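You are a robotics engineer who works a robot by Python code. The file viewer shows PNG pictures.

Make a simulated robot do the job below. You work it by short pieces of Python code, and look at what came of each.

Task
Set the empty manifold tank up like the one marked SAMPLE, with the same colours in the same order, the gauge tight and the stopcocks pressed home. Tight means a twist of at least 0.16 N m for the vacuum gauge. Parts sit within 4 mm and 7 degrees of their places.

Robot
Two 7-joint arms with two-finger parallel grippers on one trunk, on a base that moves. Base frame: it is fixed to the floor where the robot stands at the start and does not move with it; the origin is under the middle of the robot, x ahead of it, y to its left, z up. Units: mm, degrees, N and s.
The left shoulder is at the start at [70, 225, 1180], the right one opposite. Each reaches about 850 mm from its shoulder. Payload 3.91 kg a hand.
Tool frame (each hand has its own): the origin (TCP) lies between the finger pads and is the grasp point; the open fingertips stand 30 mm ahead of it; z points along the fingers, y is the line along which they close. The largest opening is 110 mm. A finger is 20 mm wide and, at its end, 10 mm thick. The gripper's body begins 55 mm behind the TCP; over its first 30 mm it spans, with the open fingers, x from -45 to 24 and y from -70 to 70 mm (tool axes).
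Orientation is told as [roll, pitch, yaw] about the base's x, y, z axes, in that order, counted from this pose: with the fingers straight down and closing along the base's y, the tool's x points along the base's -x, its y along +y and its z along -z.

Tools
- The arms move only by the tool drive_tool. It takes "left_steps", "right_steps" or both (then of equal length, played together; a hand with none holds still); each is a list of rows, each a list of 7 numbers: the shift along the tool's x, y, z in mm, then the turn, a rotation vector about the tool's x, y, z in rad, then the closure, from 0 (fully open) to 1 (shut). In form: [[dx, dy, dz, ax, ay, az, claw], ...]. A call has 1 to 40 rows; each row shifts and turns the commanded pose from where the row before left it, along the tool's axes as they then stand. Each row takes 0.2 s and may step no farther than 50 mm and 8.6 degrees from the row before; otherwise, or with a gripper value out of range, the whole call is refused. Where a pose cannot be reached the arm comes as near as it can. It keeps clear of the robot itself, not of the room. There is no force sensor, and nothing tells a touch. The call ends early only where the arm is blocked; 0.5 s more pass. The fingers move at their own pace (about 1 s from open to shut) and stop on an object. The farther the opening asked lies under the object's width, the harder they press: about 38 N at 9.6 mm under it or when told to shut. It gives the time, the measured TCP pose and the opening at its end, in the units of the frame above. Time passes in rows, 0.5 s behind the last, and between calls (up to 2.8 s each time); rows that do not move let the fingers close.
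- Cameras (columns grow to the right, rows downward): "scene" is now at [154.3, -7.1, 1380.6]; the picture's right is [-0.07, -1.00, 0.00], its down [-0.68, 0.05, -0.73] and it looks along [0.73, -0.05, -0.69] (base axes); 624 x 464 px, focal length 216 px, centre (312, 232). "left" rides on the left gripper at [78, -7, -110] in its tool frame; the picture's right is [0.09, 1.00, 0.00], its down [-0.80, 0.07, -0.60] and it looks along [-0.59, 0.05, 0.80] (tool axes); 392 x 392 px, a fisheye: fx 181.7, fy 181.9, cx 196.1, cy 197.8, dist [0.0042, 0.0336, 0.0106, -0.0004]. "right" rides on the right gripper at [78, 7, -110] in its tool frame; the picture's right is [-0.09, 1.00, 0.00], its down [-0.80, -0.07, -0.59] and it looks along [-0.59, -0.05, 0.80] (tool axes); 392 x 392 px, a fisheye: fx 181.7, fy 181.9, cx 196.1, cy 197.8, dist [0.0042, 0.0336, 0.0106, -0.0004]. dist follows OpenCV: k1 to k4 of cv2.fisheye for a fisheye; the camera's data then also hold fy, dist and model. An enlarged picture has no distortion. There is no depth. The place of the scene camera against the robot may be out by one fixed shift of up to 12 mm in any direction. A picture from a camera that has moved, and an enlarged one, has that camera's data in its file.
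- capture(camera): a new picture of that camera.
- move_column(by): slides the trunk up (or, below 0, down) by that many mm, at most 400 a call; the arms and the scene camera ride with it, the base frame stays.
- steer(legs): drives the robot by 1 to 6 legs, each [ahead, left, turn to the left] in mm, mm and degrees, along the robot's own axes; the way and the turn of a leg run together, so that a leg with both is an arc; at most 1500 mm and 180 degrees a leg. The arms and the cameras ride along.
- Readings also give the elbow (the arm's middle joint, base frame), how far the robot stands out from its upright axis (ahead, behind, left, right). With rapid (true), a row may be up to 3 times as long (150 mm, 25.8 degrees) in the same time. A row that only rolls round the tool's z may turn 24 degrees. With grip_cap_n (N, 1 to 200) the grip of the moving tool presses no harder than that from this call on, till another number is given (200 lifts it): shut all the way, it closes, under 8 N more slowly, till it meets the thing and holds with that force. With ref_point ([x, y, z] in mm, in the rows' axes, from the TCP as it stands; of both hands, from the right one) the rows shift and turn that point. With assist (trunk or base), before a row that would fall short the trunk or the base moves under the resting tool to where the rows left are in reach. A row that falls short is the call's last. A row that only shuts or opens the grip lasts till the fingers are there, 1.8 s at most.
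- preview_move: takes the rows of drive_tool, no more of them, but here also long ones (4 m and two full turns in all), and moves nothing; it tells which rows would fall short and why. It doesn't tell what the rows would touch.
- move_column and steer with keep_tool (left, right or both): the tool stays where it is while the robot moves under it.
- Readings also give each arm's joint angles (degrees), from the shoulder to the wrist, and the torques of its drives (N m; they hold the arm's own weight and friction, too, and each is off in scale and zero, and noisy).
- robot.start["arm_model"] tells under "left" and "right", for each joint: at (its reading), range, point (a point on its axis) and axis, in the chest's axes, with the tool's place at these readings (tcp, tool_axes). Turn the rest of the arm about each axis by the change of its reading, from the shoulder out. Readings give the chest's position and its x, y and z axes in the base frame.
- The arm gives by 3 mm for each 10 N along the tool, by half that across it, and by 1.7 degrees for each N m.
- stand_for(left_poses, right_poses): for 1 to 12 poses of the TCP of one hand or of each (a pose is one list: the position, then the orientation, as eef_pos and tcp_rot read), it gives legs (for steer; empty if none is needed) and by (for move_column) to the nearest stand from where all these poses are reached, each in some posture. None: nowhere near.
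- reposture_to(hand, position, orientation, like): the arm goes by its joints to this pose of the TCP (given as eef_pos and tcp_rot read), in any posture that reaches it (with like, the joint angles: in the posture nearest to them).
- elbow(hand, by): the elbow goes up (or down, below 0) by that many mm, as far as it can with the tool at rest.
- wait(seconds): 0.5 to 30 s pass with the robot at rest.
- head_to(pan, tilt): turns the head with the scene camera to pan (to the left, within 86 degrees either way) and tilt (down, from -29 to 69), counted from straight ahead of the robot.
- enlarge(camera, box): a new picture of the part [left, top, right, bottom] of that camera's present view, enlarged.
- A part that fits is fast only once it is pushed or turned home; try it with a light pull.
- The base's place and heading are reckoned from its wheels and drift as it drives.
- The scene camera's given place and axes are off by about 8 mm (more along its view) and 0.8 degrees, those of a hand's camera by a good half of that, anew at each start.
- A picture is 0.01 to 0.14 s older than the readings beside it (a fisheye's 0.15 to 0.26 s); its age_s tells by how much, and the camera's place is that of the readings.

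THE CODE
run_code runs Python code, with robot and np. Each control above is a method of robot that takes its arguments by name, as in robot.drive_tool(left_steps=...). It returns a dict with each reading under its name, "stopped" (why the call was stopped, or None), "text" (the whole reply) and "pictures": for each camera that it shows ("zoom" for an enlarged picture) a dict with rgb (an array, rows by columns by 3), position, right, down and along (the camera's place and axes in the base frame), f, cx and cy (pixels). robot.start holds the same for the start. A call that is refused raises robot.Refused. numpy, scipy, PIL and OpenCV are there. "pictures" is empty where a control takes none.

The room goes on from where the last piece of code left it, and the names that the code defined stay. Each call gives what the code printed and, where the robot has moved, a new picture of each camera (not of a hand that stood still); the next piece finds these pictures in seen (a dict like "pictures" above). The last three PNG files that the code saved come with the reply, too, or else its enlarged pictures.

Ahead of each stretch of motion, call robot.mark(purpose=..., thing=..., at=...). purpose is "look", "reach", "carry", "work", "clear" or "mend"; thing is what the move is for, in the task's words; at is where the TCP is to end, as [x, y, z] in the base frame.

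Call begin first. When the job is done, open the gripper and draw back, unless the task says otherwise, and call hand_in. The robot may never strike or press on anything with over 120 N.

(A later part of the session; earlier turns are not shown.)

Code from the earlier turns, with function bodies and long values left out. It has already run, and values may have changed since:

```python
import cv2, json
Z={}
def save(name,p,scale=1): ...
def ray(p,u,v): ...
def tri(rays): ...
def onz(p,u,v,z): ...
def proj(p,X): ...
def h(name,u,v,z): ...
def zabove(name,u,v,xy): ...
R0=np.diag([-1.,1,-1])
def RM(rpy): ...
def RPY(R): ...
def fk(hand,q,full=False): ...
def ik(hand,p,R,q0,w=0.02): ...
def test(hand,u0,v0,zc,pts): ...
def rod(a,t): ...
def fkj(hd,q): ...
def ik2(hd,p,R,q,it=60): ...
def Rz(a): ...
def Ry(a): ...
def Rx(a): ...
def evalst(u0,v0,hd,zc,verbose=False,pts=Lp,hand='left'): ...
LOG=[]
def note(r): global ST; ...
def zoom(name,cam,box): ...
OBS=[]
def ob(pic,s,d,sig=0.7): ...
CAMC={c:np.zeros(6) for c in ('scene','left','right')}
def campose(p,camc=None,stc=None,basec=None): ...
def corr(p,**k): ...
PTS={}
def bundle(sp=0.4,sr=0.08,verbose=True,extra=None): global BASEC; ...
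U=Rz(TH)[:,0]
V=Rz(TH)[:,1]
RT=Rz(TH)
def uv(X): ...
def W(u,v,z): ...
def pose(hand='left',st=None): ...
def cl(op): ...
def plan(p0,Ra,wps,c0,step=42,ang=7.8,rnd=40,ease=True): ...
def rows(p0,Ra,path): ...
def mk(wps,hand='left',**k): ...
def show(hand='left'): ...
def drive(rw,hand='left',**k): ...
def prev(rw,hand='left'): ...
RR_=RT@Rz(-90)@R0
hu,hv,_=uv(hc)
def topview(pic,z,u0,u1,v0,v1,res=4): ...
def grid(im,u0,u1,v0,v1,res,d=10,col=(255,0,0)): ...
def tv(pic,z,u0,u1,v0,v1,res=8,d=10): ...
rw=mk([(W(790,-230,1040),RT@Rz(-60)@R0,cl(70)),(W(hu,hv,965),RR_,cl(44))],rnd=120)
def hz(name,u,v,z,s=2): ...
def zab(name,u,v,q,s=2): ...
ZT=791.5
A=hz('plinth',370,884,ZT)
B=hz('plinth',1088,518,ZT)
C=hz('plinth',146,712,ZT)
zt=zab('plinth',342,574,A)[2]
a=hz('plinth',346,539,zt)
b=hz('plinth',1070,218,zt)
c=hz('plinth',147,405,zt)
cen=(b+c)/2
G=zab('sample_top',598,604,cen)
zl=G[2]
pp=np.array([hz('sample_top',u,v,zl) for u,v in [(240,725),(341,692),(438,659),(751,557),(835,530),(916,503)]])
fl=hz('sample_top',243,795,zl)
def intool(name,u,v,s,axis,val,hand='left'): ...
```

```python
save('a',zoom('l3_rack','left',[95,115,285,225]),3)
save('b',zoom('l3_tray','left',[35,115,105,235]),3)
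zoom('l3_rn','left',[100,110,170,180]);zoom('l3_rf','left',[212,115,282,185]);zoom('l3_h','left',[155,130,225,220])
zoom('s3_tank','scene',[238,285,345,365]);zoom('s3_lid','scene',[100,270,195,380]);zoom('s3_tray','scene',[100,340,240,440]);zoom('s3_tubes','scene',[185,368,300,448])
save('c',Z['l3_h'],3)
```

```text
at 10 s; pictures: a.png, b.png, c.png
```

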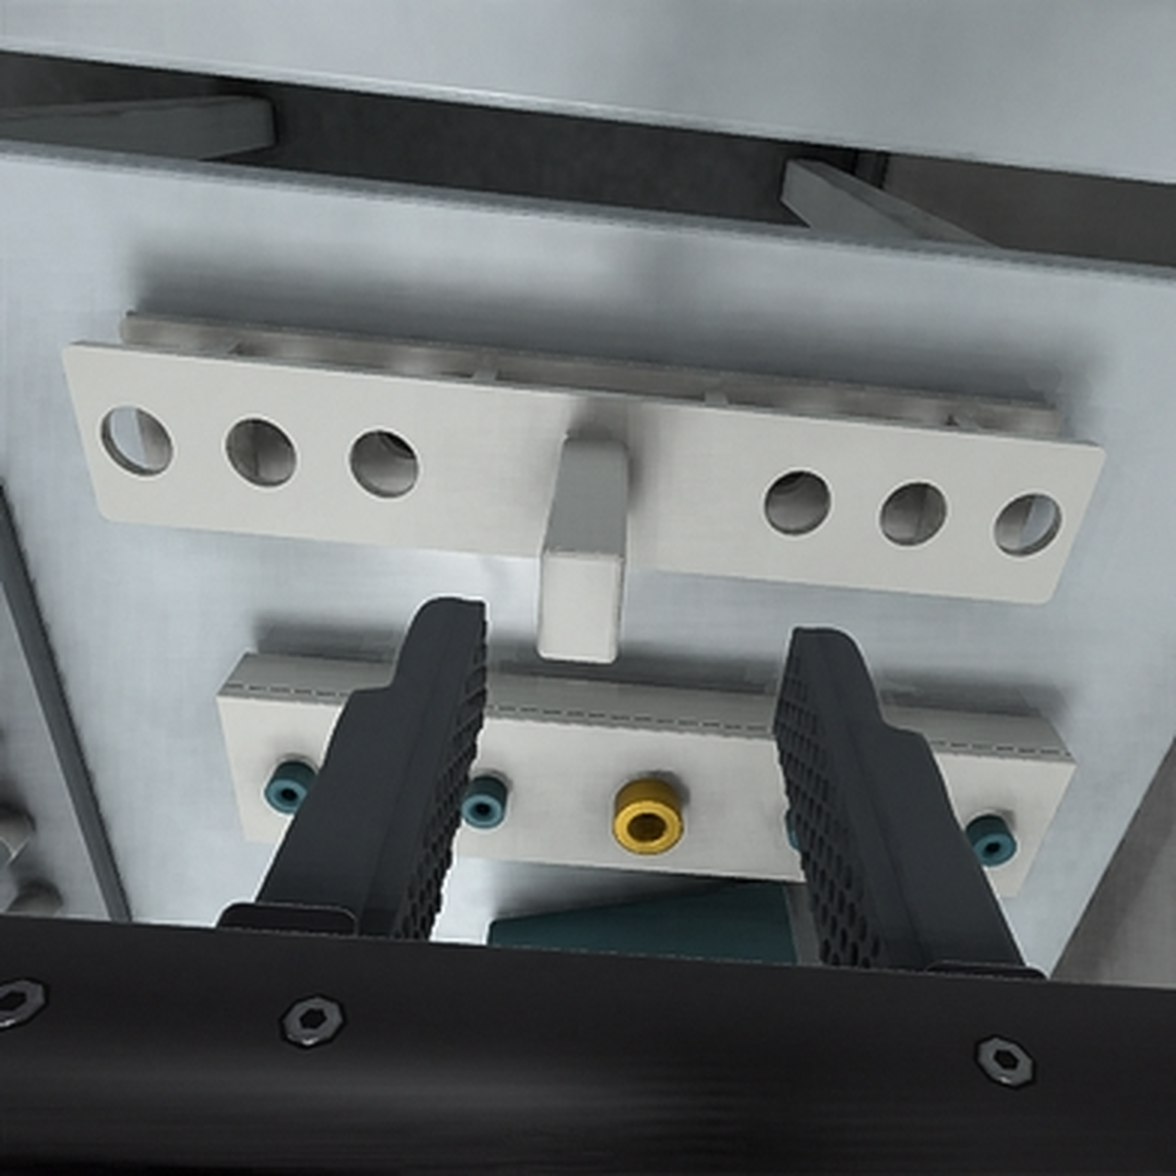

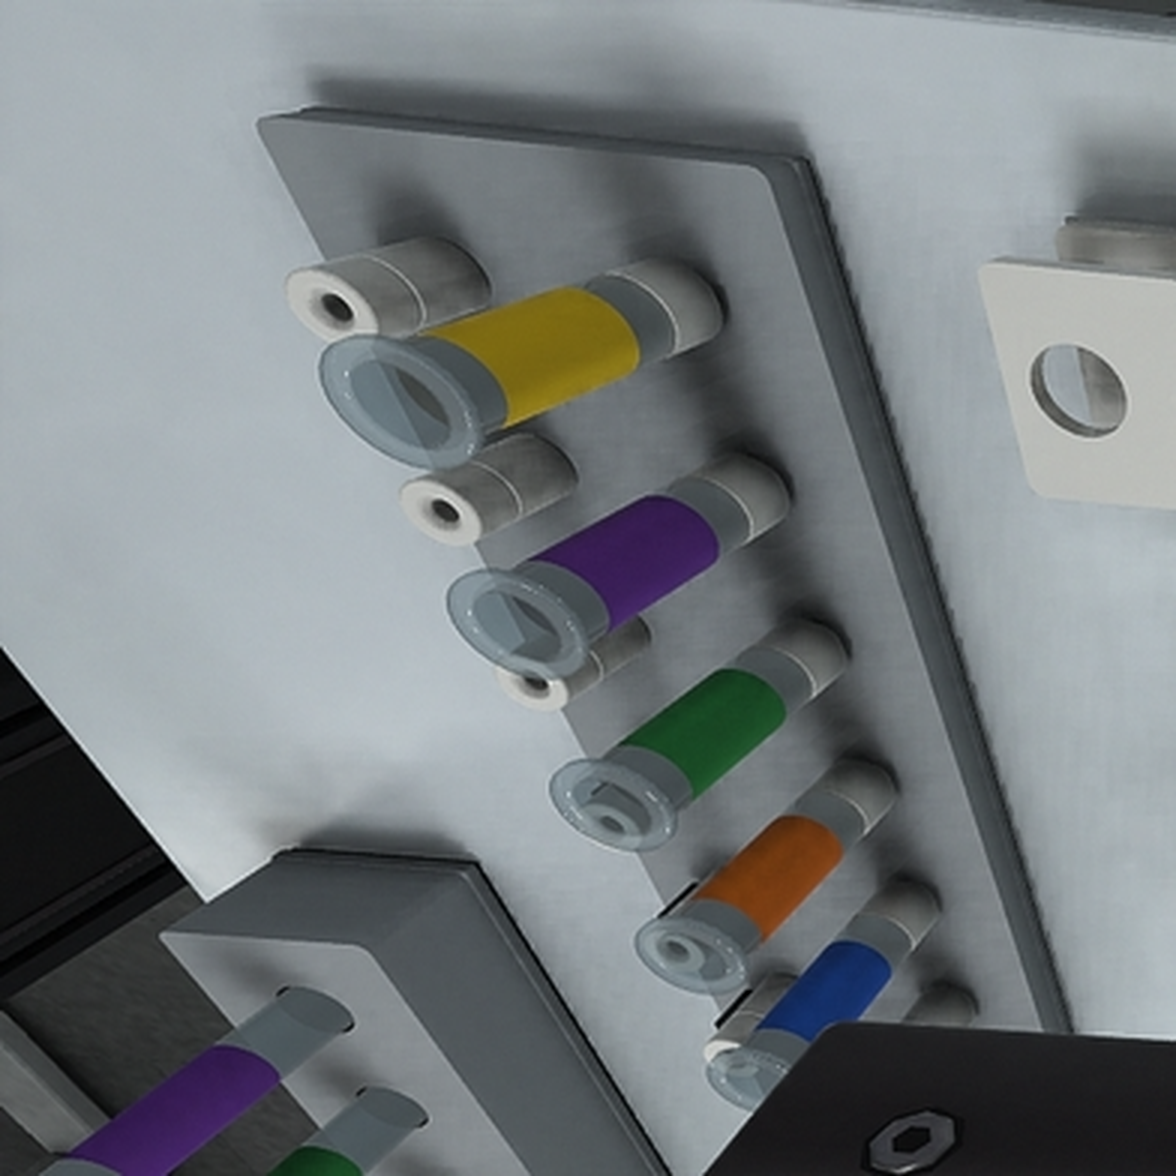

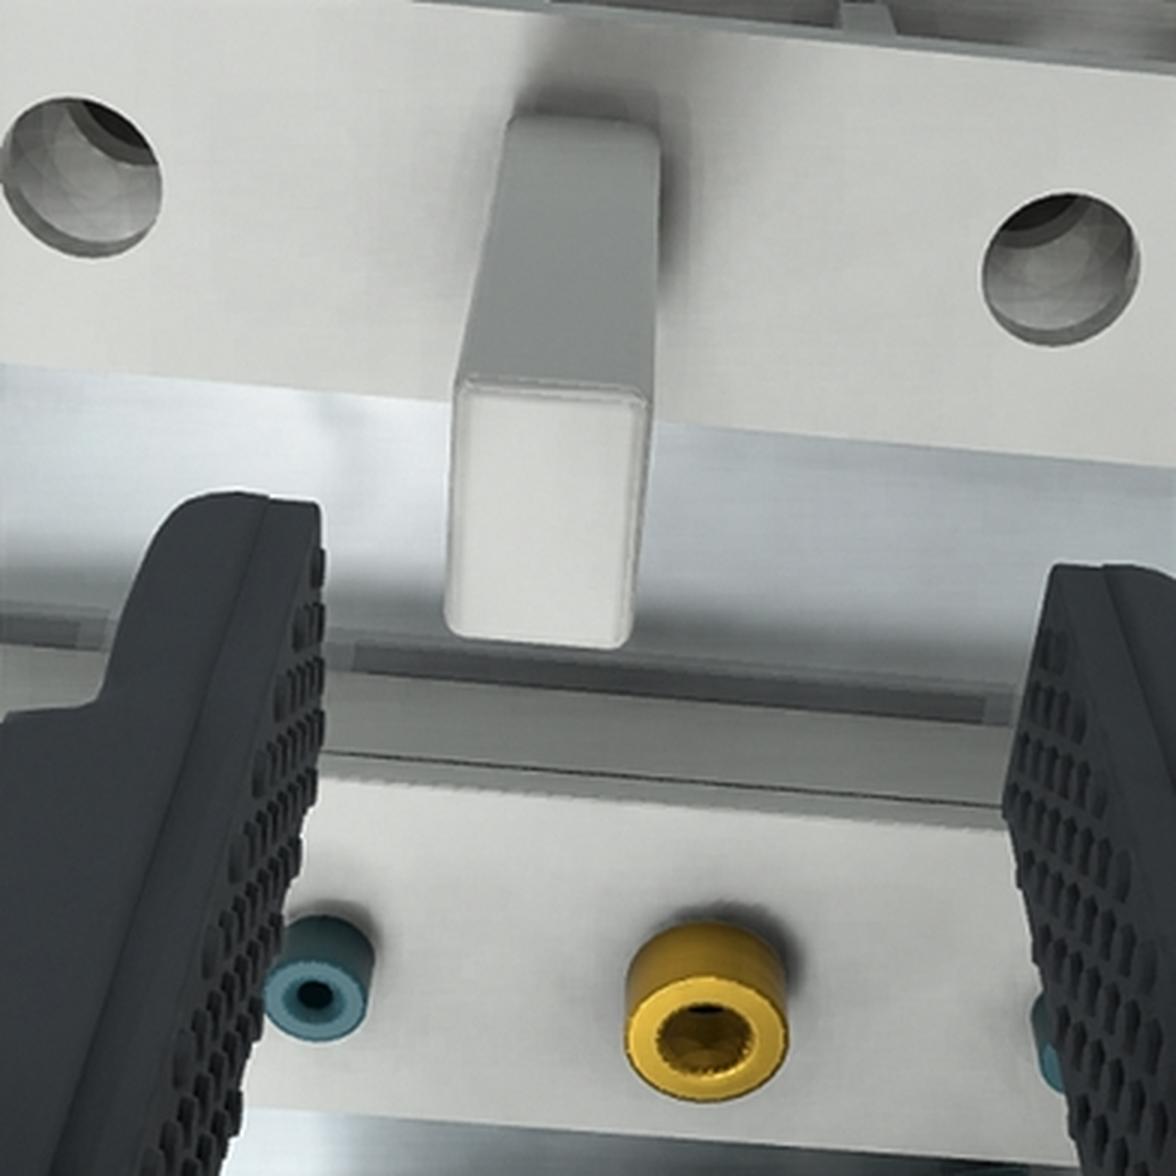

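```python
from scipy.ndimage import map_coordinates, gaussian_filter
def samp(p,X):
    m=proj(p,X.reshape(-1,3))-.5
    im=p['rgb'].astype(float)
    ok=(m[:,0]>0)&(m[:,0]<im.shape[1]-1)&(m[:,1]>0)&(m[:,1]<im.shape[0]-1)
    out=np.stack([map_coordinates(im[...,k],[m[:,1],m[:,0]],order=1,mode='nearest') for k in range(3)],-1)
    return out.reshape(X.shape[:-1]+(3,)),ok.reshape(X.shape[:-1])
def circ(pic,X,r,pol=0,search=3.,ax=None,fixr=False,arc=None,band=.8):
    """circle of radius r in the plane through X; pol +1: brighter outside, -1: darker outside, 0: any colour step"""
    p=corr(pic) if isinstance(pic,str) else pic
    X=np.array(X,float);e1,e2=(U,V) if ax is None else ax
    px=np.linalg.norm(X-p['position'])/p['f'];d=max(.15,px*.8)
    an=np.radians(np.arange(0,360,5.) if arc is None else np.asarray(arc,float));D=np.cos(an)[:,None]*e1+np.sin(an)[:,None]*e2
    def grad(Pts,Dn):
        a,k1=samp(p,Pts+d*Dn);b,k2=samp(p,Pts-d*Dn)
        g=np.linalg.norm(a-b,axis=-1)/1.73 if pol==0 else pol*(a-b).mean(-1)
        return g*(k1&k2)
    if search>0:
        g=np.arange(-search,search+.01,max(.2,px*.6));O=(g[:,None,None]*e1+g[None,:,None]*e2).reshape(-1,3)
        sc=np.sqrt(np.clip(grad(X+O[:,None]+r*D,D),0,None)).mean(1);X=X+O[np.argmax(sc)]
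    rr=r
    for it in range(3):
        b=max(band if it==0 else band*.7,1.5*px);t=np.linspace(-b,b,25)
        g=grad(X+(rr+t)[None,:,None]*D[:,None],D[:,None]);g=np.clip(g,0,None)
        mx=g.max(1);i=g.argmax(1);w=np.clip(g-.6*mx[:,None],0,None);tt=(w*t).sum(1)/(w.sum(1)+1e-9)
        ok=(mx>max(5,.25*np.median(mx)))&(i>0)&(i<24)
        if ok.sum()<10:return None
        A=np.c_[np.cos(an),np.sin(an),np.ones(len(an))*(0 if fixr else 1)][ok];y=tt[ok];w0=np.sqrt(np.minimum(mx[ok],60));w=w0
        for k in range(6):
            s=np.linalg.lstsq(A*w[:,None],y*w,rcond=None)[0];e=y-A@s;w=w0/np.sqrt(1+(e/(.3*px+.02))**2)
        X=X+s[0]*e1+s[1]*e2;rr+=s[2]
    return dict(X=X,r=rr,px=proj(p,X),mad=np.median(np.abs(e))/px,n=int(ok.sum()),pic=p)
def sheet(items,size=150,cols=8):
    T=[]
    for lab,c in items:
        p=c['pic'];an=np.linspace(0,2*np.pi,24,endpoint=False)
        e=proj(p,c['X']+c['r']*(np.cos(an)[:,None]*U+np.sin(an)[:,None]*V));h=max(np.abs(e-c['px']).max()*1.5,8);s=size/(2*h)
        M=np.array([[s,0,size/2-s*(c['px'][0]-.5)-.5],[0,s,size/2-s*(c['px'][1]-.5)-.5]])
        t=cv2.warpAffine(np.ascontiguousarray(p['rgb']),M,(size,size),flags=cv2.INTER_CUBIC)
        for q in (e-c['px'])*s+size/2-.5: cv2.circle(t,(int(q[0]*16),int(q[1]*16)),12,(255,0,255),-1,cv2.LINE_AA,4)
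        cv2.putText(t,lab,(2,11),0,.38,(255,255,0),1);T.append(t)
    while len(T)%cols:T.append(np.zeros((size,size,3),np.uint8))
    return np.vstack([np.hstack(T[i:i+cols]) for i in range(0,len(T),cols)])
def inview(pic,X,m=12):
    p=corr(pic);q=proj(p,X);H,Wd=p['rgb'].shape[:2]
    return (X-p['position'])@p['along']>0 and m<q[0]<Wd-m and m<q[1]<H-m
def auto(pic,names,r,pol,search=3.,sig=.4,items=None,maxmad=.5,**k):
    global OBS
    for n in names:
        if not inview(pic,PTS[n]):continue
        c=circ(pic,PTS[n],r,pol,search,**k)
        if c is None or c['mad']>maxmad or abs(c['r']-r)>.12*r+.25: print('skip',pic,n,None if c is None else (round(c['r'],2),round(c['mad'],2)));continue
        OBS=[o for o in OBS if not(o[0]==n and o[1]==pic)]+[(n,pic,c['px'][0],c['px'][1],sig)]
        if items is not None:items.append(('%s %s %.2f'%(pic,n,c['r']),c))
it=[]
RH=['r%d'%i for i in range(1,7)];PN=['p%d'%i for i in range(1,7)];SN=['s%d'%i for i in range(1,7)]
for pic in ['l3_rn','l3_rf','l1_lid','s1_lid','s2_lid','s3_lid']: auto(pic,RH,8.65,1,5,items=it)
save('a',sheet(it))
it=[]
for pic,ns in [('l3_rack',['p1','p3','p6']),('l3_h',['p3']),('l1_lid',PN),('s1_lid',PN),('s2_lid',PN),('s3_lid',PN),('l3_tray',['s1','s2']),('l1_tray',SN),('s1_tray',SN),('s2_tray',SN),('s3_tray',SN)]: auto(pic,ns,2.2,1,4,items=it,sig=.5)
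save('b',sheet(it,120,10))
```

```text
skip l3_rn r2 (np.float64(9.64), np.float64(0.65))
skip l3_rf r4 None
skip l3_rack p1 (np.float64(4.61), np.float64(0.1))
skip l3_rack p3 (np.float64(3.7), np.float64(0.2))
skip l3_rack p6 (np.float64(1.49), np.float64(0.19))
skip l3_h p3 (np.float64(2.87), np.float64(0.13))
skip l3_tray s1 (np.float64(1.56), np.float64(0.2))
skip l1_tray s1 (np.float64(2.72), np.float64(0.06))
skip l1_tray s2 (np.float64(2.79), np.float64(0.06))
skip l1_tray s3 (np.float64(2.85), np.float64(0.06))
skip l1_tray s4 (np.float64(2.97), np.float64(0.05))
skip l1_tray s5 (np.float64(2.77), np.float64(0.04))
at 10 s; pictures: a.png, b.png
```

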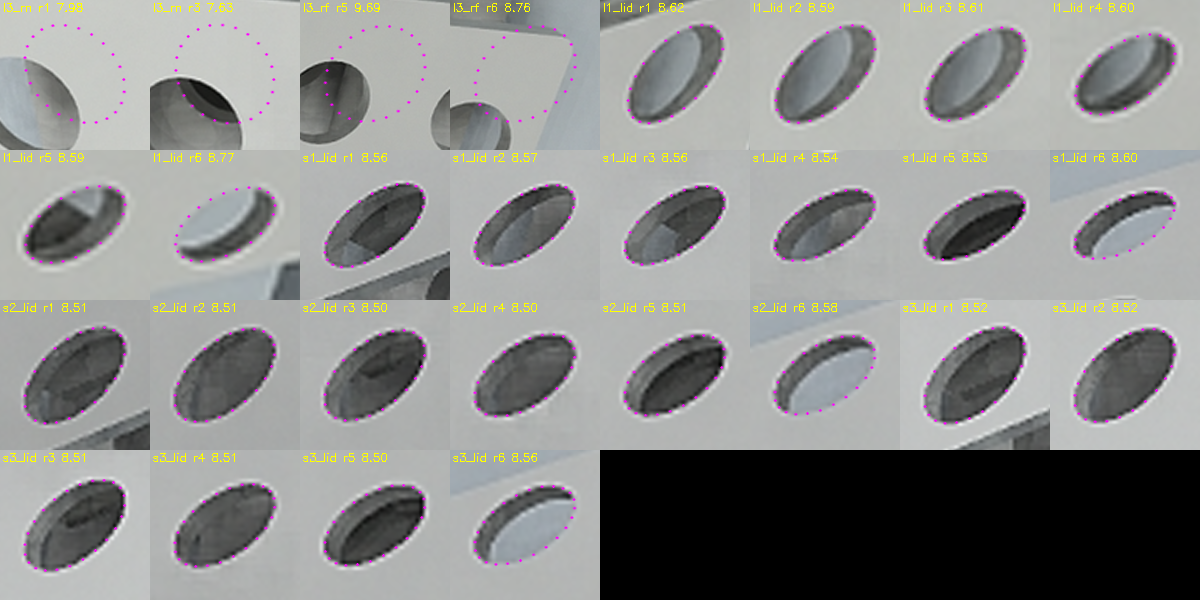

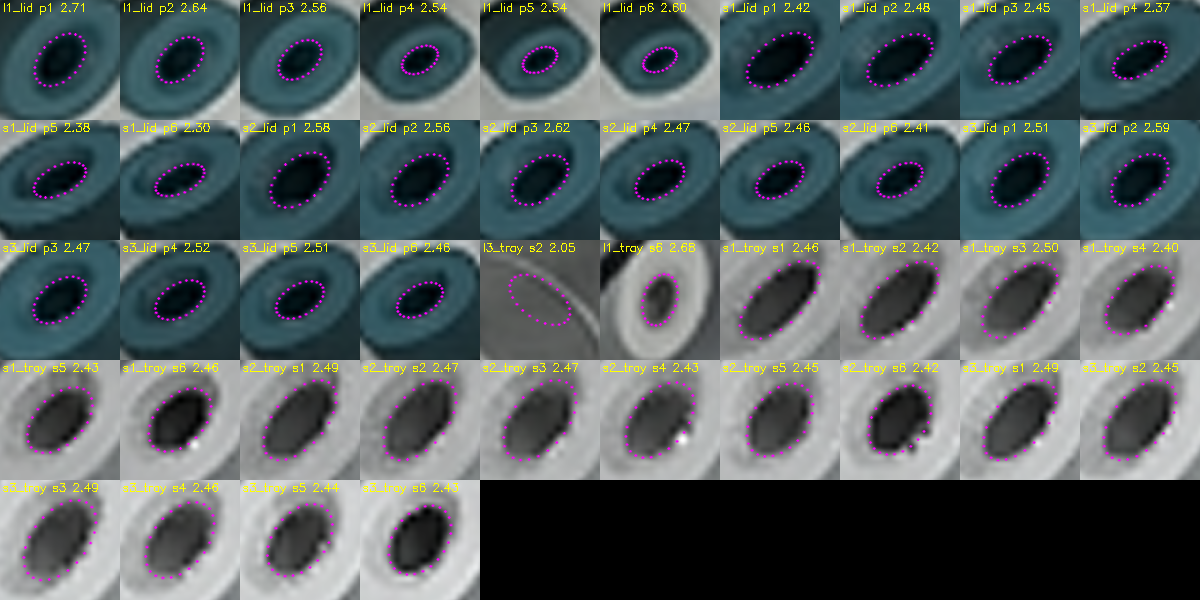

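```python
OBS=[o for o in OBS if not o[1].startswith('l3')]
ob('l3_rack',3,dict(r1=(137,440),r2=(261,452),r3=(385,463),r4=(798,503),r5=(913,514),r6=(1028,524),p1=(287,794),p3=(484,808),p6=(992,847),pb=(648,826)))
ob('l3_h',3,dict(r3=(82,178),r4=(1061,269),p3=(315,994),pb=(707,1039)))
ob('l3_tray',3,dict(s1=(337,307),s2=(446,510),cY=(402,402),cP=(519,624),cG=(614,804),cO=(692,953)))
# fingertip corners: (picture, u, v, opening, sign y, sign x)
FING=[('l2_fing',356/3,396/3,110,-1,1),('l2_fing',366/3,467/3,110,-1,-1),('l2_fing',836/3,438/3,110,1,1),('l2_fing',814/3,505/3,110,1,-1)]
def fing(P,cc):
    r=[]
    for pic,u,v,op,sy,sx in FING:
        p=corr(pic,camc=cc,stc={});o,d=ray(p,u,v);Pp,R=pose('left',LOG[Z[pic]['st']]);o=R.T@(o-Pp);d=R.T@d
        X=o+d*(29.5-o[2])/d[2]
        r+=[(X[0]-sx*9.4)/1.0,(X[1]-sy*op/2)/.7]
    return np.array(r)
bundle(extra=fing);print(fing(None,CAMC))
for n in RH+PN+SN: print(n,uv(PTS[n]))
```

```text
scene [-5.22, 6.39, 10.54, -0.22, -0.36, -0.42]
left [-0.96, -2.45, 3.03, 0.23, 0.18, -0.51]
right [6.53, 1.07, -6.49, -0.19, 0.16, -0.27]
base [ 4.  -8.5  0.1]
L1 rms 0.29 worst cO [0.2 0.8] stc [-0.19, 0.03, 0.02, 0.02, 0.02, 0.0]
L2 rms 0.55 worst tP [-1.6  0.2] stc [-0.19, 0.03, 0.02, 0.02, 0.02, 0.0]
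R1 rms 0.53 worst cY [1.1 0.7] stc [0.05, 0.06, -0.04, -0.0, 0.01, 0.01]
l1_lid rms 0.28 worst pb [0.3 1.1] stc [-0.0, -0.22, 0.01, -0.01, -0.03, -0.05]
l1_tank rms 0.56 worst kBL [ 1.3 -0.7] stc [-0.0, -0.22, 0.01, -0.01, -0.03, -0.05]
l1_tray rms 0.33 worst s2 [-0.8 -0.2] stc [-0.0, -0.22, 0.01, -0.01, -0.03, -0.05]
l3_h rms 0.28 worst pb [-0.4 -0.6] stc [0.18, 0.02, -0.08, 0.01, 0.03, 0.02]
l3_rack rms 0.24 worst p6 [0.4 0.4] stc [0.18, 0.02, -0.08, 0.01, 0.03, 0.02]
l3_tray rms 0.13 worst cO [0.3 0.2] stc [0.18, 0.02, -0.08, 0.01, 0.03, 0.02]
lidrack rms 0.23 worst pb [-0.2 -0.6] stc [-0.12, 0.07, -0.05, -0.05, -0.08, 0.04]
parts rms 0.48 worst s3 [-0.6 -0.5] stc [-0.12, 0.07, -0.05, -0.05, -0.08, 0.04]
r1_tank rms 0.34 worst kFL [-0.6 -0.3] stc [0.03, -0.04, -0.03, -0.01, -0.0, -0.02]
r1_tubes rms 0.27 worst tR [ 0.2 -0.6] stc [0.03, -0.04, -0.03, -0.01, -0.0, -0.02]
s1_lid rms 0.19 worst pb [0.6 0.3] stc [0.17, -0.01, -0.05, 0.02, 0.02, -0.02]
s1_tank rms 0.30 worst kTBL [ 0.8 -0.2] stc [0.17, -0.01, -0.05, 0.02, 0.02, -0.02]
s1_tray rms 0.29 worst cO [-0.1  0.9] stc [0.17, -0.01, -0.05, 0.02, 0.02, -0.02]
s1_tubes rms 0.18 worst tR [ 0.3 -0.2] stc [0.17, -0.01, -0.05, 0.02, 0.02, -0.02]
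s2_lid rms 0.06 worst p3 [ 0.  -0.1] stc [-0.01, -0.02, 0.02, 0.01, 0.02, -0.01]
s2_tray rms 0.13 worst s3 [-0.2  0.3] stc [-0.01, -0.02, 0.02, 0.01, 0.02, -0.01]
s3_lid rms 0.08 worst p4 [-0.2  0. ] stc [-0.05, -0.02, 0.1, 0.01, 0.02, -0.02]
s3_tray rms 0.10 worst s6 [ 0.  -0.2] stc [-0.05, -0.02, 0.1, 0.01, 0.02, -0.02]
tank rms 0.25 worst tO [0.5 0. ] stc [-0.12, 0.07, -0.05, -0.05, -0.08, 0.04]
tray rms 0.24 worst g [-0.3 -0.4] stc [-0.12, 0.07, -0.05, -0.05, -0.08, 0.04]
[ 0.  -0.5  0.2 -0.1  0.5 -0.1  0.3  0.6]
r1 [763.3 -79.3 838.3]
r2 [793.2 -79.2 838.5]
r3 [823.1 -79.  838.5]
r4 [927.  -78.4 838.5]
r5 [956.8 -78.3 838.7]
r6 [986.9 -78.  838.4]
p1 [ 788.4 -185.4  840.6]
p2 [ 818.5 -185.2  840.5]
p3 [ 848.5 -184.9  840.4]
p4 [ 951.8 -184.6  841.1]
p5 [ 982.4 -184.   840.4]
p6 [1012.1 -184.   840.7]
s1 [634.4 -78.2 837.5]
s2 [ 634.7 -116.1  837.4]
s3 [ 634.8 -154.1  837.5]
s4 [ 635.  -192.1  837.7]
s5 [ 635.2 -230.   837.6]
s6 [ 635.6 -267.9  837.5]
at 10 s; pictures: none, as the robot has not moved
```

```python
hc=np.mean([PTS[n] for n in RH],0);hu,hv,hz_=uv(hc);print(hu,hv,hz_,[uv(PTS[n]) for n in ['hFL','hFR','hNL','hNR']])
for n in ['kFL','kFR','kBR','kBL','kTBL','kTBR','kTFR']:print(n,uv(PTS[n]))
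RR_=RT@Rz(-90+.33)@R0
robot.mark(purpose='reach',thing='tube rack',at=W(hu,hv,900).tolist())
rw=mk([(W(hu,hv,942),RR_,cl(40)),(W(hu,hv,900),RR_,cl(34))],step=25,rnd=10)
r=drive(rw)
save('a',zoom('l4_rack','left',[60,90,330,250]),3)
```

```text
875.0518533996761 -78.71151468342318 838.4871903679782 [array([881.3, -67.8, 907.3]), array([882. , -90.1, 906.5]), array([867.2, -68.2, 906.7]), array([867.1, -90.8, 906.5])]
kFL [ 639.3 -412.5  814.6]
kFR [ 640.6 -678.3  815.5]
kBR [ 698.1 -677.7  814.9]
kBL [ 698.5 -411.9  811.3]
kTBL [ 696.  -412.4  909.4]
kTBR [ 698.3 -677.9  909.4]
kTFR [ 640.7 -678.1  910.1]
left t 12.1 uvz [871.87, -77.71, 900.7] rpy [0.1, 0.2, -89.35] open 34.1 q [83.6, 59.3, -122.6, 56.1, -55.1, 17.0, 25.7] tau [12.84, 1.73, 3.55, -4.21, -0.2, 0.08, -0.1] chest z 1344.4 stopped None
at 12 s; pictures: scene, left, a.png
```

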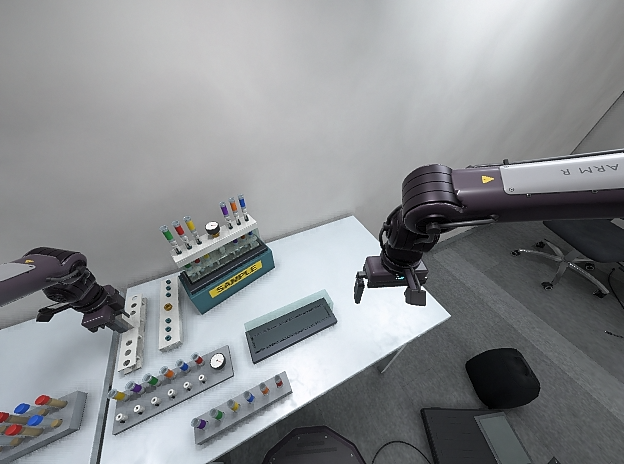

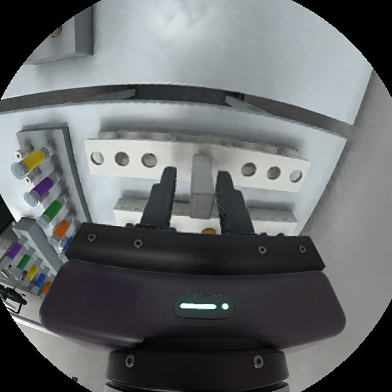

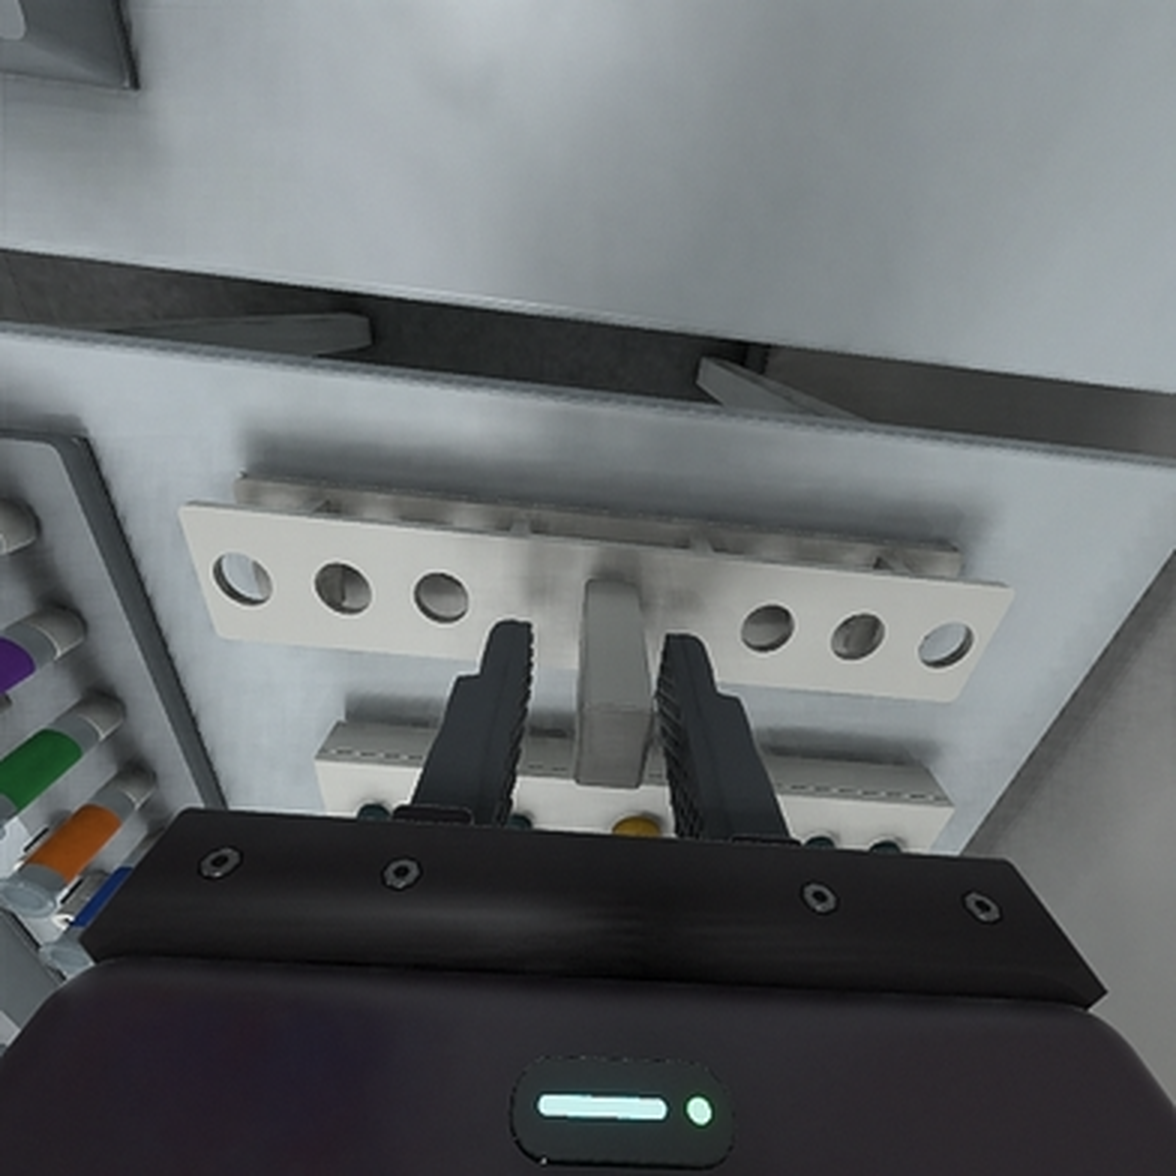

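```python
zoom('l4_rn','left',[85,120,165,195]);zoom('l4_rf','left',[232,130,312,205]);zoom('l4_h','left',[160,150,235,225])
it=[]
for pic in ['l3_rn','l3_rf','l4_rn','l4_rf','l4_rack']: auto(pic,RH,8.5,1,3,items=it)
save('a',sheet(it))
for lab,c in it: print(lab,np.round(uv(c['X']-PTS[lab.split()[1]]),2).tolist())
save('b',Z['l4_h'],3)
```

```text
l3_rn r1 8.46 [-0.32, -0.51, 0.0]
l3_rn r2 8.45 [-0.11, -0.35, 0.0]
l3_rn r3 8.45 [-0.08, -0.3, 0.0]
l3_rf r4 8.44 [-0.14, -0.25, 0.0]
l3_rf r5 8.43 [-0.11, -0.1, 0.0]
l3_rf r6 8.44 [-0.21, -0.28, 0.0]
l4_rn r1 8.52 [-0.45, -0.76, 0.0]
l4_rn r2 8.51 [-0.05, -0.51, 0.0]
l4_rn r3 8.51 [0.17, -0.38, 0.0]
l4_rf r4 8.51 [0.84, -0.03, 0.0]
l4_rf r5 8.50 [1.1, 0.2, 0.0]
l4_rf r6 8.52 [1.34, 0.07, 0.0]
l4_rack r1 8.47 [-0.39, -0.78, 0.0]
l4_rack r2 8.42 [-0.02, -0.58, 0.0]
l4_rack r3 8.46 [0.22, -0.43, 0.0]
l4_rack r4 8.43 [0.88, -0.17, 0.0]
l4_rack r5 8.43 [1.17, 0.07, 0.0]
l4_rack r6 8.52 [1.34, -0.0, 0.0]
at 12 s; pictures: a.png, b.png
```

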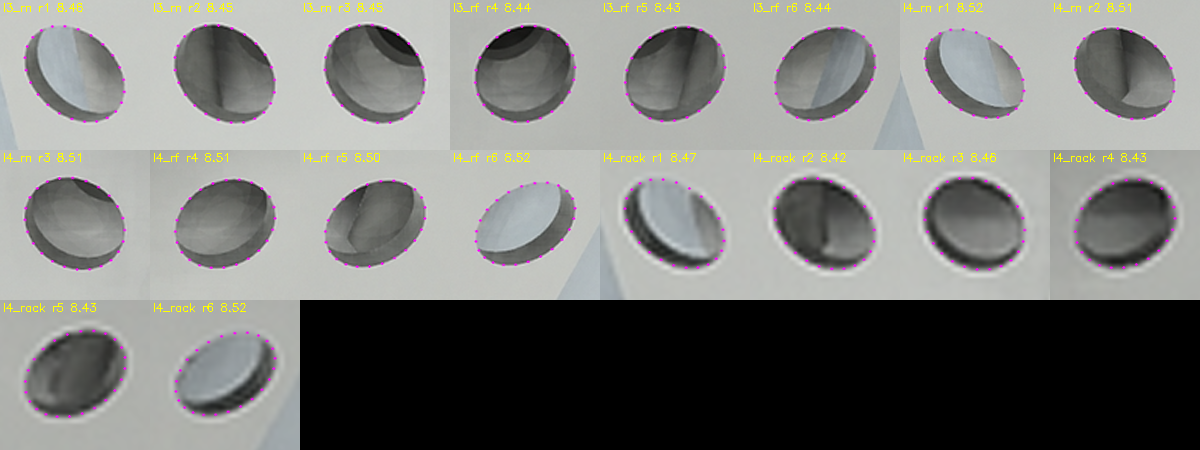

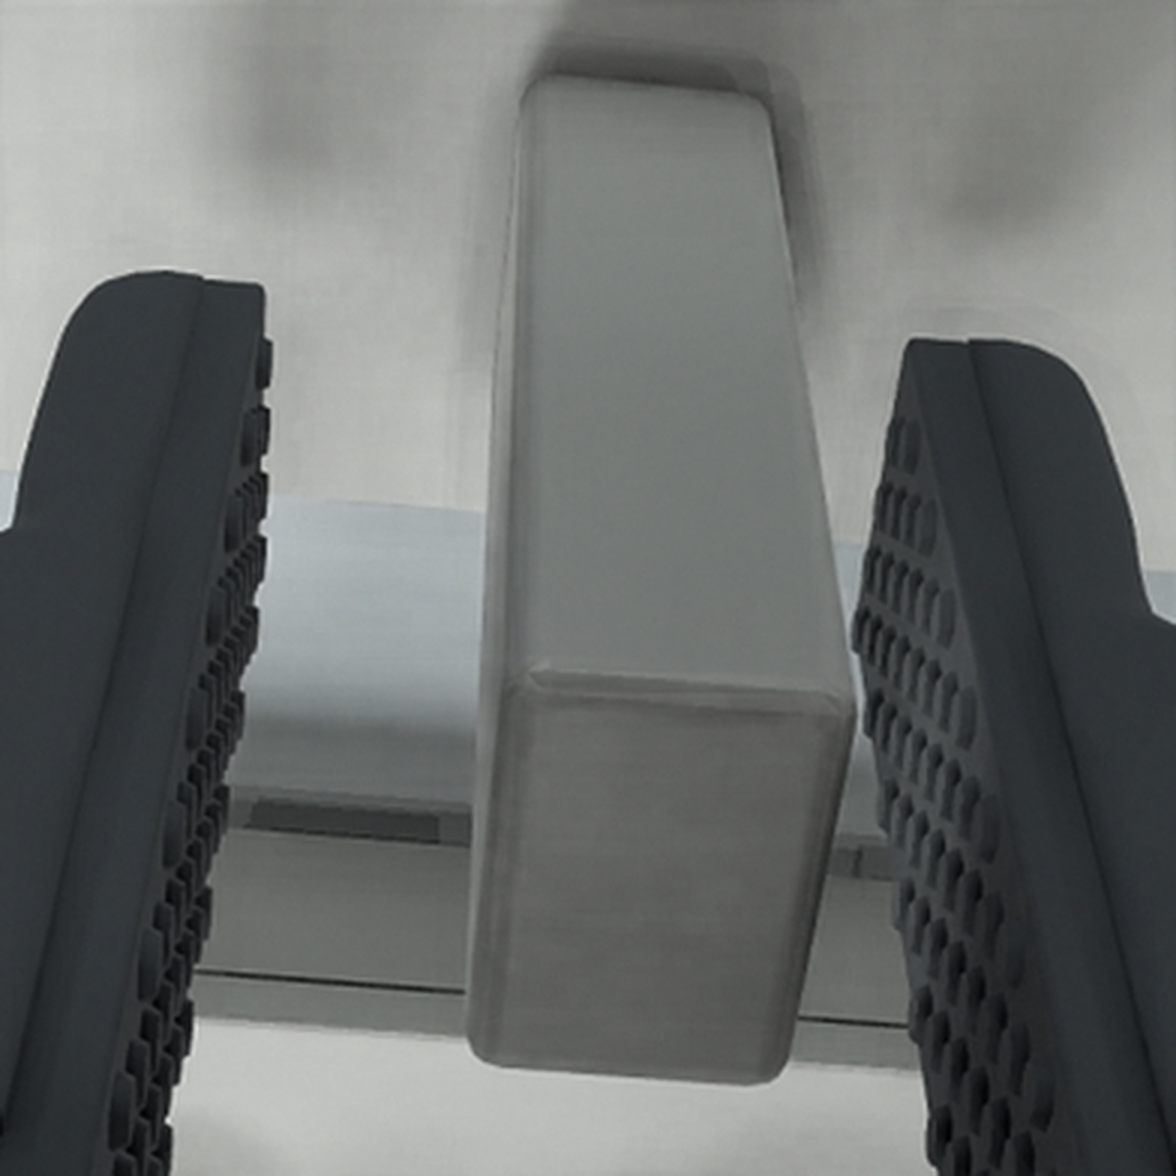

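```python
p,R=pose();d=R.T@W(3.0,-.8,0)
r=drive([[*d,0,0,0,cl(26)],[0,0,0,0,0,0,1.]])
zoom('l5_rn','left',[85,120,165,195]);zoom('l5_rf','left',[232,130,312,205]);zoom('l5_h','left',[160,150,235,225])
it=[]
for pic in ['l5_rn','l5_rf']:
    for n in RH:
        if inview(pic,PTS[n]):
            c=circ(pic,PTS[n],8.5,1,3);print(n,np.round(uv(c['X']-PTS[n]),2).tolist(),round(c['r'],2))
save('b',Z['l5_h'],2)
```

```text
left t 13.0 uvz [875.48, -80.01, 900.4] rpy [0.0, 0.1, -89.35] open 15.5 q [83.5, 58.5, -122.6, 55.0, -55.3, 17.6, 25.5] tau [12.33, 2.14, 3.09, -4.52, -0.2, -0.04, -0.06] chest z 1344.4 stopped None
r1 [-3.26, -1.06, 0.0] 8.54
r2 [-2.78, -0.58, 0.0] 8.53
r3 [-2.48, -0.22, 0.0] 8.53
r4 [-1.66, 0.89, 0.0] 8.52
r5 [-1.38, 1.36, 0.0] 8.51
r6 [-1.14, 1.46, 0.0] 8.53
at 13 s; pictures: scene, left, b.png
```

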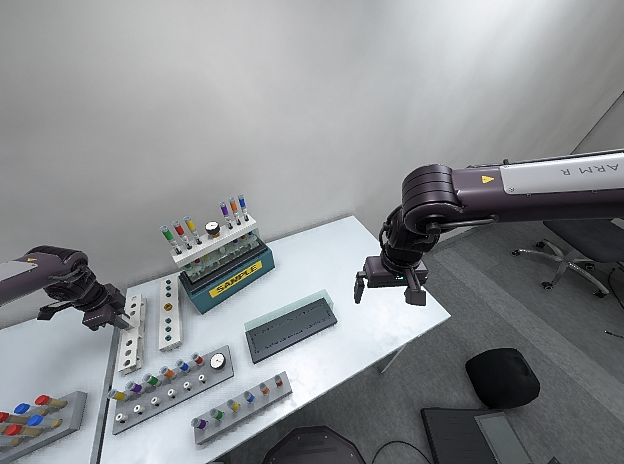

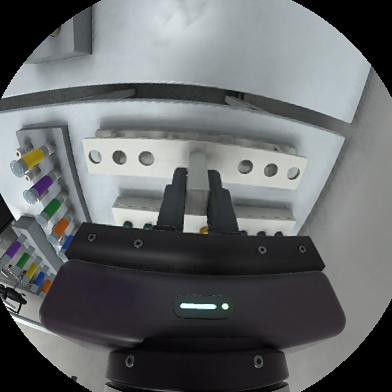

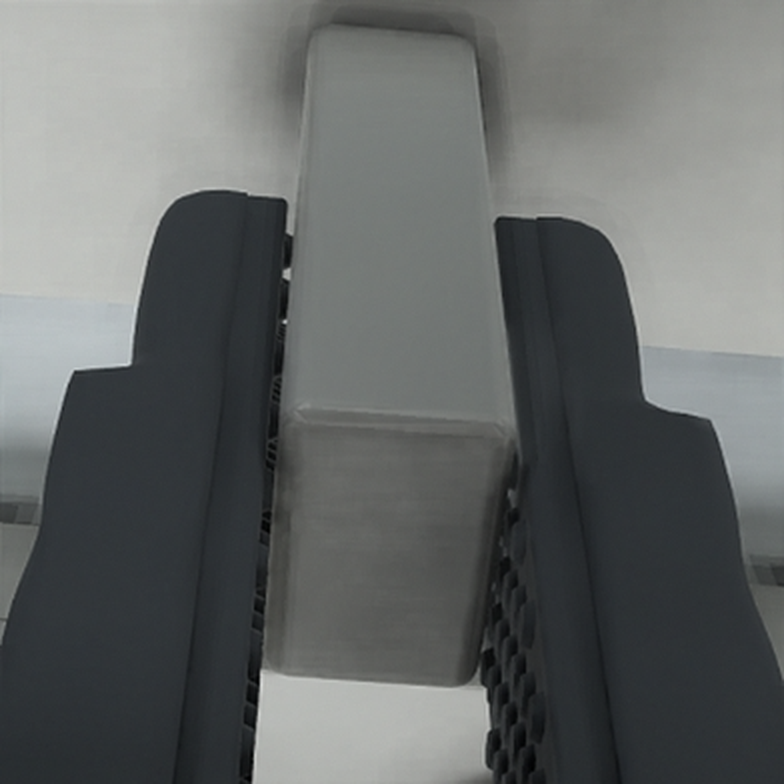

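```python
print(intool('l5_h',287,199,2,2,29.5),intool('l5_h',496,217,2,2,29.5))
print(intool('l4_h',263,284,3,2,29.5),intool('l4_h',909,339,3,2,29.5),intool('l4_h',853,640,3,2,29.5))
print(intool('l3_h',320,502,3,2,29.5),intool('l3_h',1054,565,3,2,29.5),intool('l3_h',1003,805,3,2,29.5))
for i,s in enumerate(LOG):
    p=pose('left',s)
    P,R=fk('left',s['left_joint angles']);C=np.array(s['chest axes']).T
    print(i,p[0],'fk diff',np.round(p[0]-(C@P+s['chest position']),2).tolist(),s['chest position'],s['chest axes'][2],s['robot x, y, heading'],s['right_eef_pos'])
for k in ['l1_lid','l2_fing','l3_h','l4_h','l5_h']:
    p=Z[k];P,R=pose('left',LOG[p['st']]);print(k,np.round(R.T@(p['position']-P),2).tolist(),np.round(R.T@p['along'],4).tolist(),np.round(R.T@p['right'],4).tolist())
print(ST['text'])
```

```text
[ 10.4 -11.4  29.5] [10.5  6.1 29.5]
[  9.9 -18.1  29.5] [10.2 17.2 29.5] [-9.8 17.4 29.5]
[ 10.2 -26.   29.5] [10.5 23.2 29.5] [-9.  23.4 29.5]
0 [ 860.1  -96.4 1064.4] fk diff [5.57, -0.71, -3.43] [363.7, -301.6, 1180.0] [0.0046, -0.0005, 1.0] [358.2, -303.3, -0.3] [762.8, -485.5, 1099.1]
1 [ 858.3  -95.8 1064.5] fk diff [2.29, -0.32, -3.12] [365.3, -301.5, 1337.9] [0.0042, 0.0, 1.0] [358.3, -303.4, -0.3] [763.2, -486.1, 1099.1]
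2 [850.9 260.2 966.7] fk diff [4.02, -1.31, -3.65] [364.7, -299.7, 1344.4] [0.004, 0.0013, 1.0] [358.3, -303.4, -0.3] [764.1, -484.7, 1100.2]
3 [838.6 250.9 900.7] fk diff [2.63, 0.46, -3.29] [364.5, -299.9, 1344.4] [0.0039, 0.0012, 1.0] [358.3, -303.4, -0.3] [764.0, -484.8, 1100.3]
4 [842.8 250.1 900.4] fk diff [3.01, -0.09, -4.36] [364.6, -299.8, 1344.4] [0.004, 0.0013, 1.0] [358.3, -303.4, -0.3] [764.0, -484.7, 1100.3]
l1_lid [79.87, -6.88, -111.72] [-0.5918, 0.0552, 0.8041] [0.091, 0.9959, -0.0014]
l2_fing [78.97, -6.98, -110.66] [-0.5918, 0.0525, 0.8044] [0.0901, 0.9959, 0.0013]
l3_h [79.01, -8.36, -109.72] [-0.5915, 0.0523, 0.8046] [0.0901, 0.996, 0.0015]
l4_h [78.48, -7.42, -109.24] [-0.5912, 0.0548, 0.8045] [0.0902, 0.9959, -0.0014]
l5_h [80.11, -9.68, -111.86] [-0.5909, 0.0538, 0.805] [0.0889, 0.996, -0.0014]
time: 13.0
left_eef_pos: [842.8, 250.1, 900.4]
left_tcp_rot: [0.0, 0.1, -67.6]
left_opening: 15.5
left_joint angles: [83.5, 58.5, -122.6, 55.0, -55.3, 17.6, 25.5]
left_joint torques: [12.33, 2.14, 3.09, -4.52, -0.2, -0.04, -0.06]
left_elbow: [599.6, 168.7, 1313.2]
right_eef_pos: [764.0, -484.7, 1100.3]
right_tcp_rot: [-0.1, 0.1, -0.2]
right_opening: 110.2
right_joint angles: [124.5, 43.4, -126.0, 122.8, -67.8, 14.7, 164.4]
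right_joint torques: [13.03, -2.25, 6.94, -2.36, -0.11, -0.13, -0.21]
right_elbow: [623.9, -719.8, 1464.1]
left joints allow a turn about the tool's z of: [210.0, -160.0]
trunk travel left (down, up): [-835.0, 105.0]
robot x, y, heading: [358.3, -303.4, -0.3]
stands out: [543.0, 265.0, 649.0, 494.0]
chest position: [364.6, -299.8, 1344.4]
chest axes: [[1.0, -0.001, -0.004], [0.001, 1.0, -0.0013], [0.004, 0.0013, 1.0]]
head pan, tilt: [-4.1, 43.1]
at 13 s; pictures: none, as the robot has not moved
```

```python
zoom('l5_rack','left',[60,90,330,250])
def shift_between(a,b,z,u0,u1,v0,v1,res=3):
    A=cv2.cvtColor(topview(a,z,u0,u1,v0,v1,res),cv2.COLOR_RGB2GRAY).astype(np.float32);B=cv2.cvtColor(topview(b,z,u0,u1,v0,v1,res),cv2.COLOR_RGB2GRAY).astype(np.float32)
    M=np.eye(2,3,dtype=np.float32);cc,M=cv2.findTransformECC(A,B,M,cv2.MOTION_TRANSLATION,(3,100,1e-6),None,5)
    return round(cc,3),np.round([-M[1,2]/res,-M[0,2]/res],2).tolist(),np.hstack([A,B])
o=shift_between('l4_rack','l5_rack',830,760,790,-170,-145);print('lid near corner',o[:2]);ims=[o[2]]
o=shift_between('l4_rack','l5_rack',830,1015,1045,-170,-145);print('lid far corner',o[:2]);ims.append(o[2])
o=shift_between('l4_rack','l5_rack',812,680,710,-65,-40);print('tray corner',o[:2]);ims.append(o[2])
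save('a',np.hstack(ims),2)
for k in ['l4_rack','l4_rn','l4_h','l5_rn','l5_h','l5_rack']:print(k,Z[k]['position'],Z[k]['age_s'])
print(seen['left']['position'],ST['pictures'].keys())
```

```text
lid near corner (0.973, [-1.940000057220459, 0.2800000011920929])
lid far corner (0.954, [-1.5099999904632568, -0.019999999552965164])
tray corner (0.975, [-0.8500000238418579, 0.4099999964237213])
l4_rack [ 801.8  320.2 1010.2] 0.201
l4_rn [ 801.8  320.2 1010.2] 0.201
l4_h [ 801.8  320.2 1010.2] 0.201
l5_rn [ 803.4  320.3 1012.4] 0.205
l5_h [ 803.4  320.3 1012.4] 0.205
l5_rack [ 803.4  320.3 1012.4] 0.205
[ 803.4  320.3 1012.4] dict_keys([])
at 13 s; pictures: a.png
```

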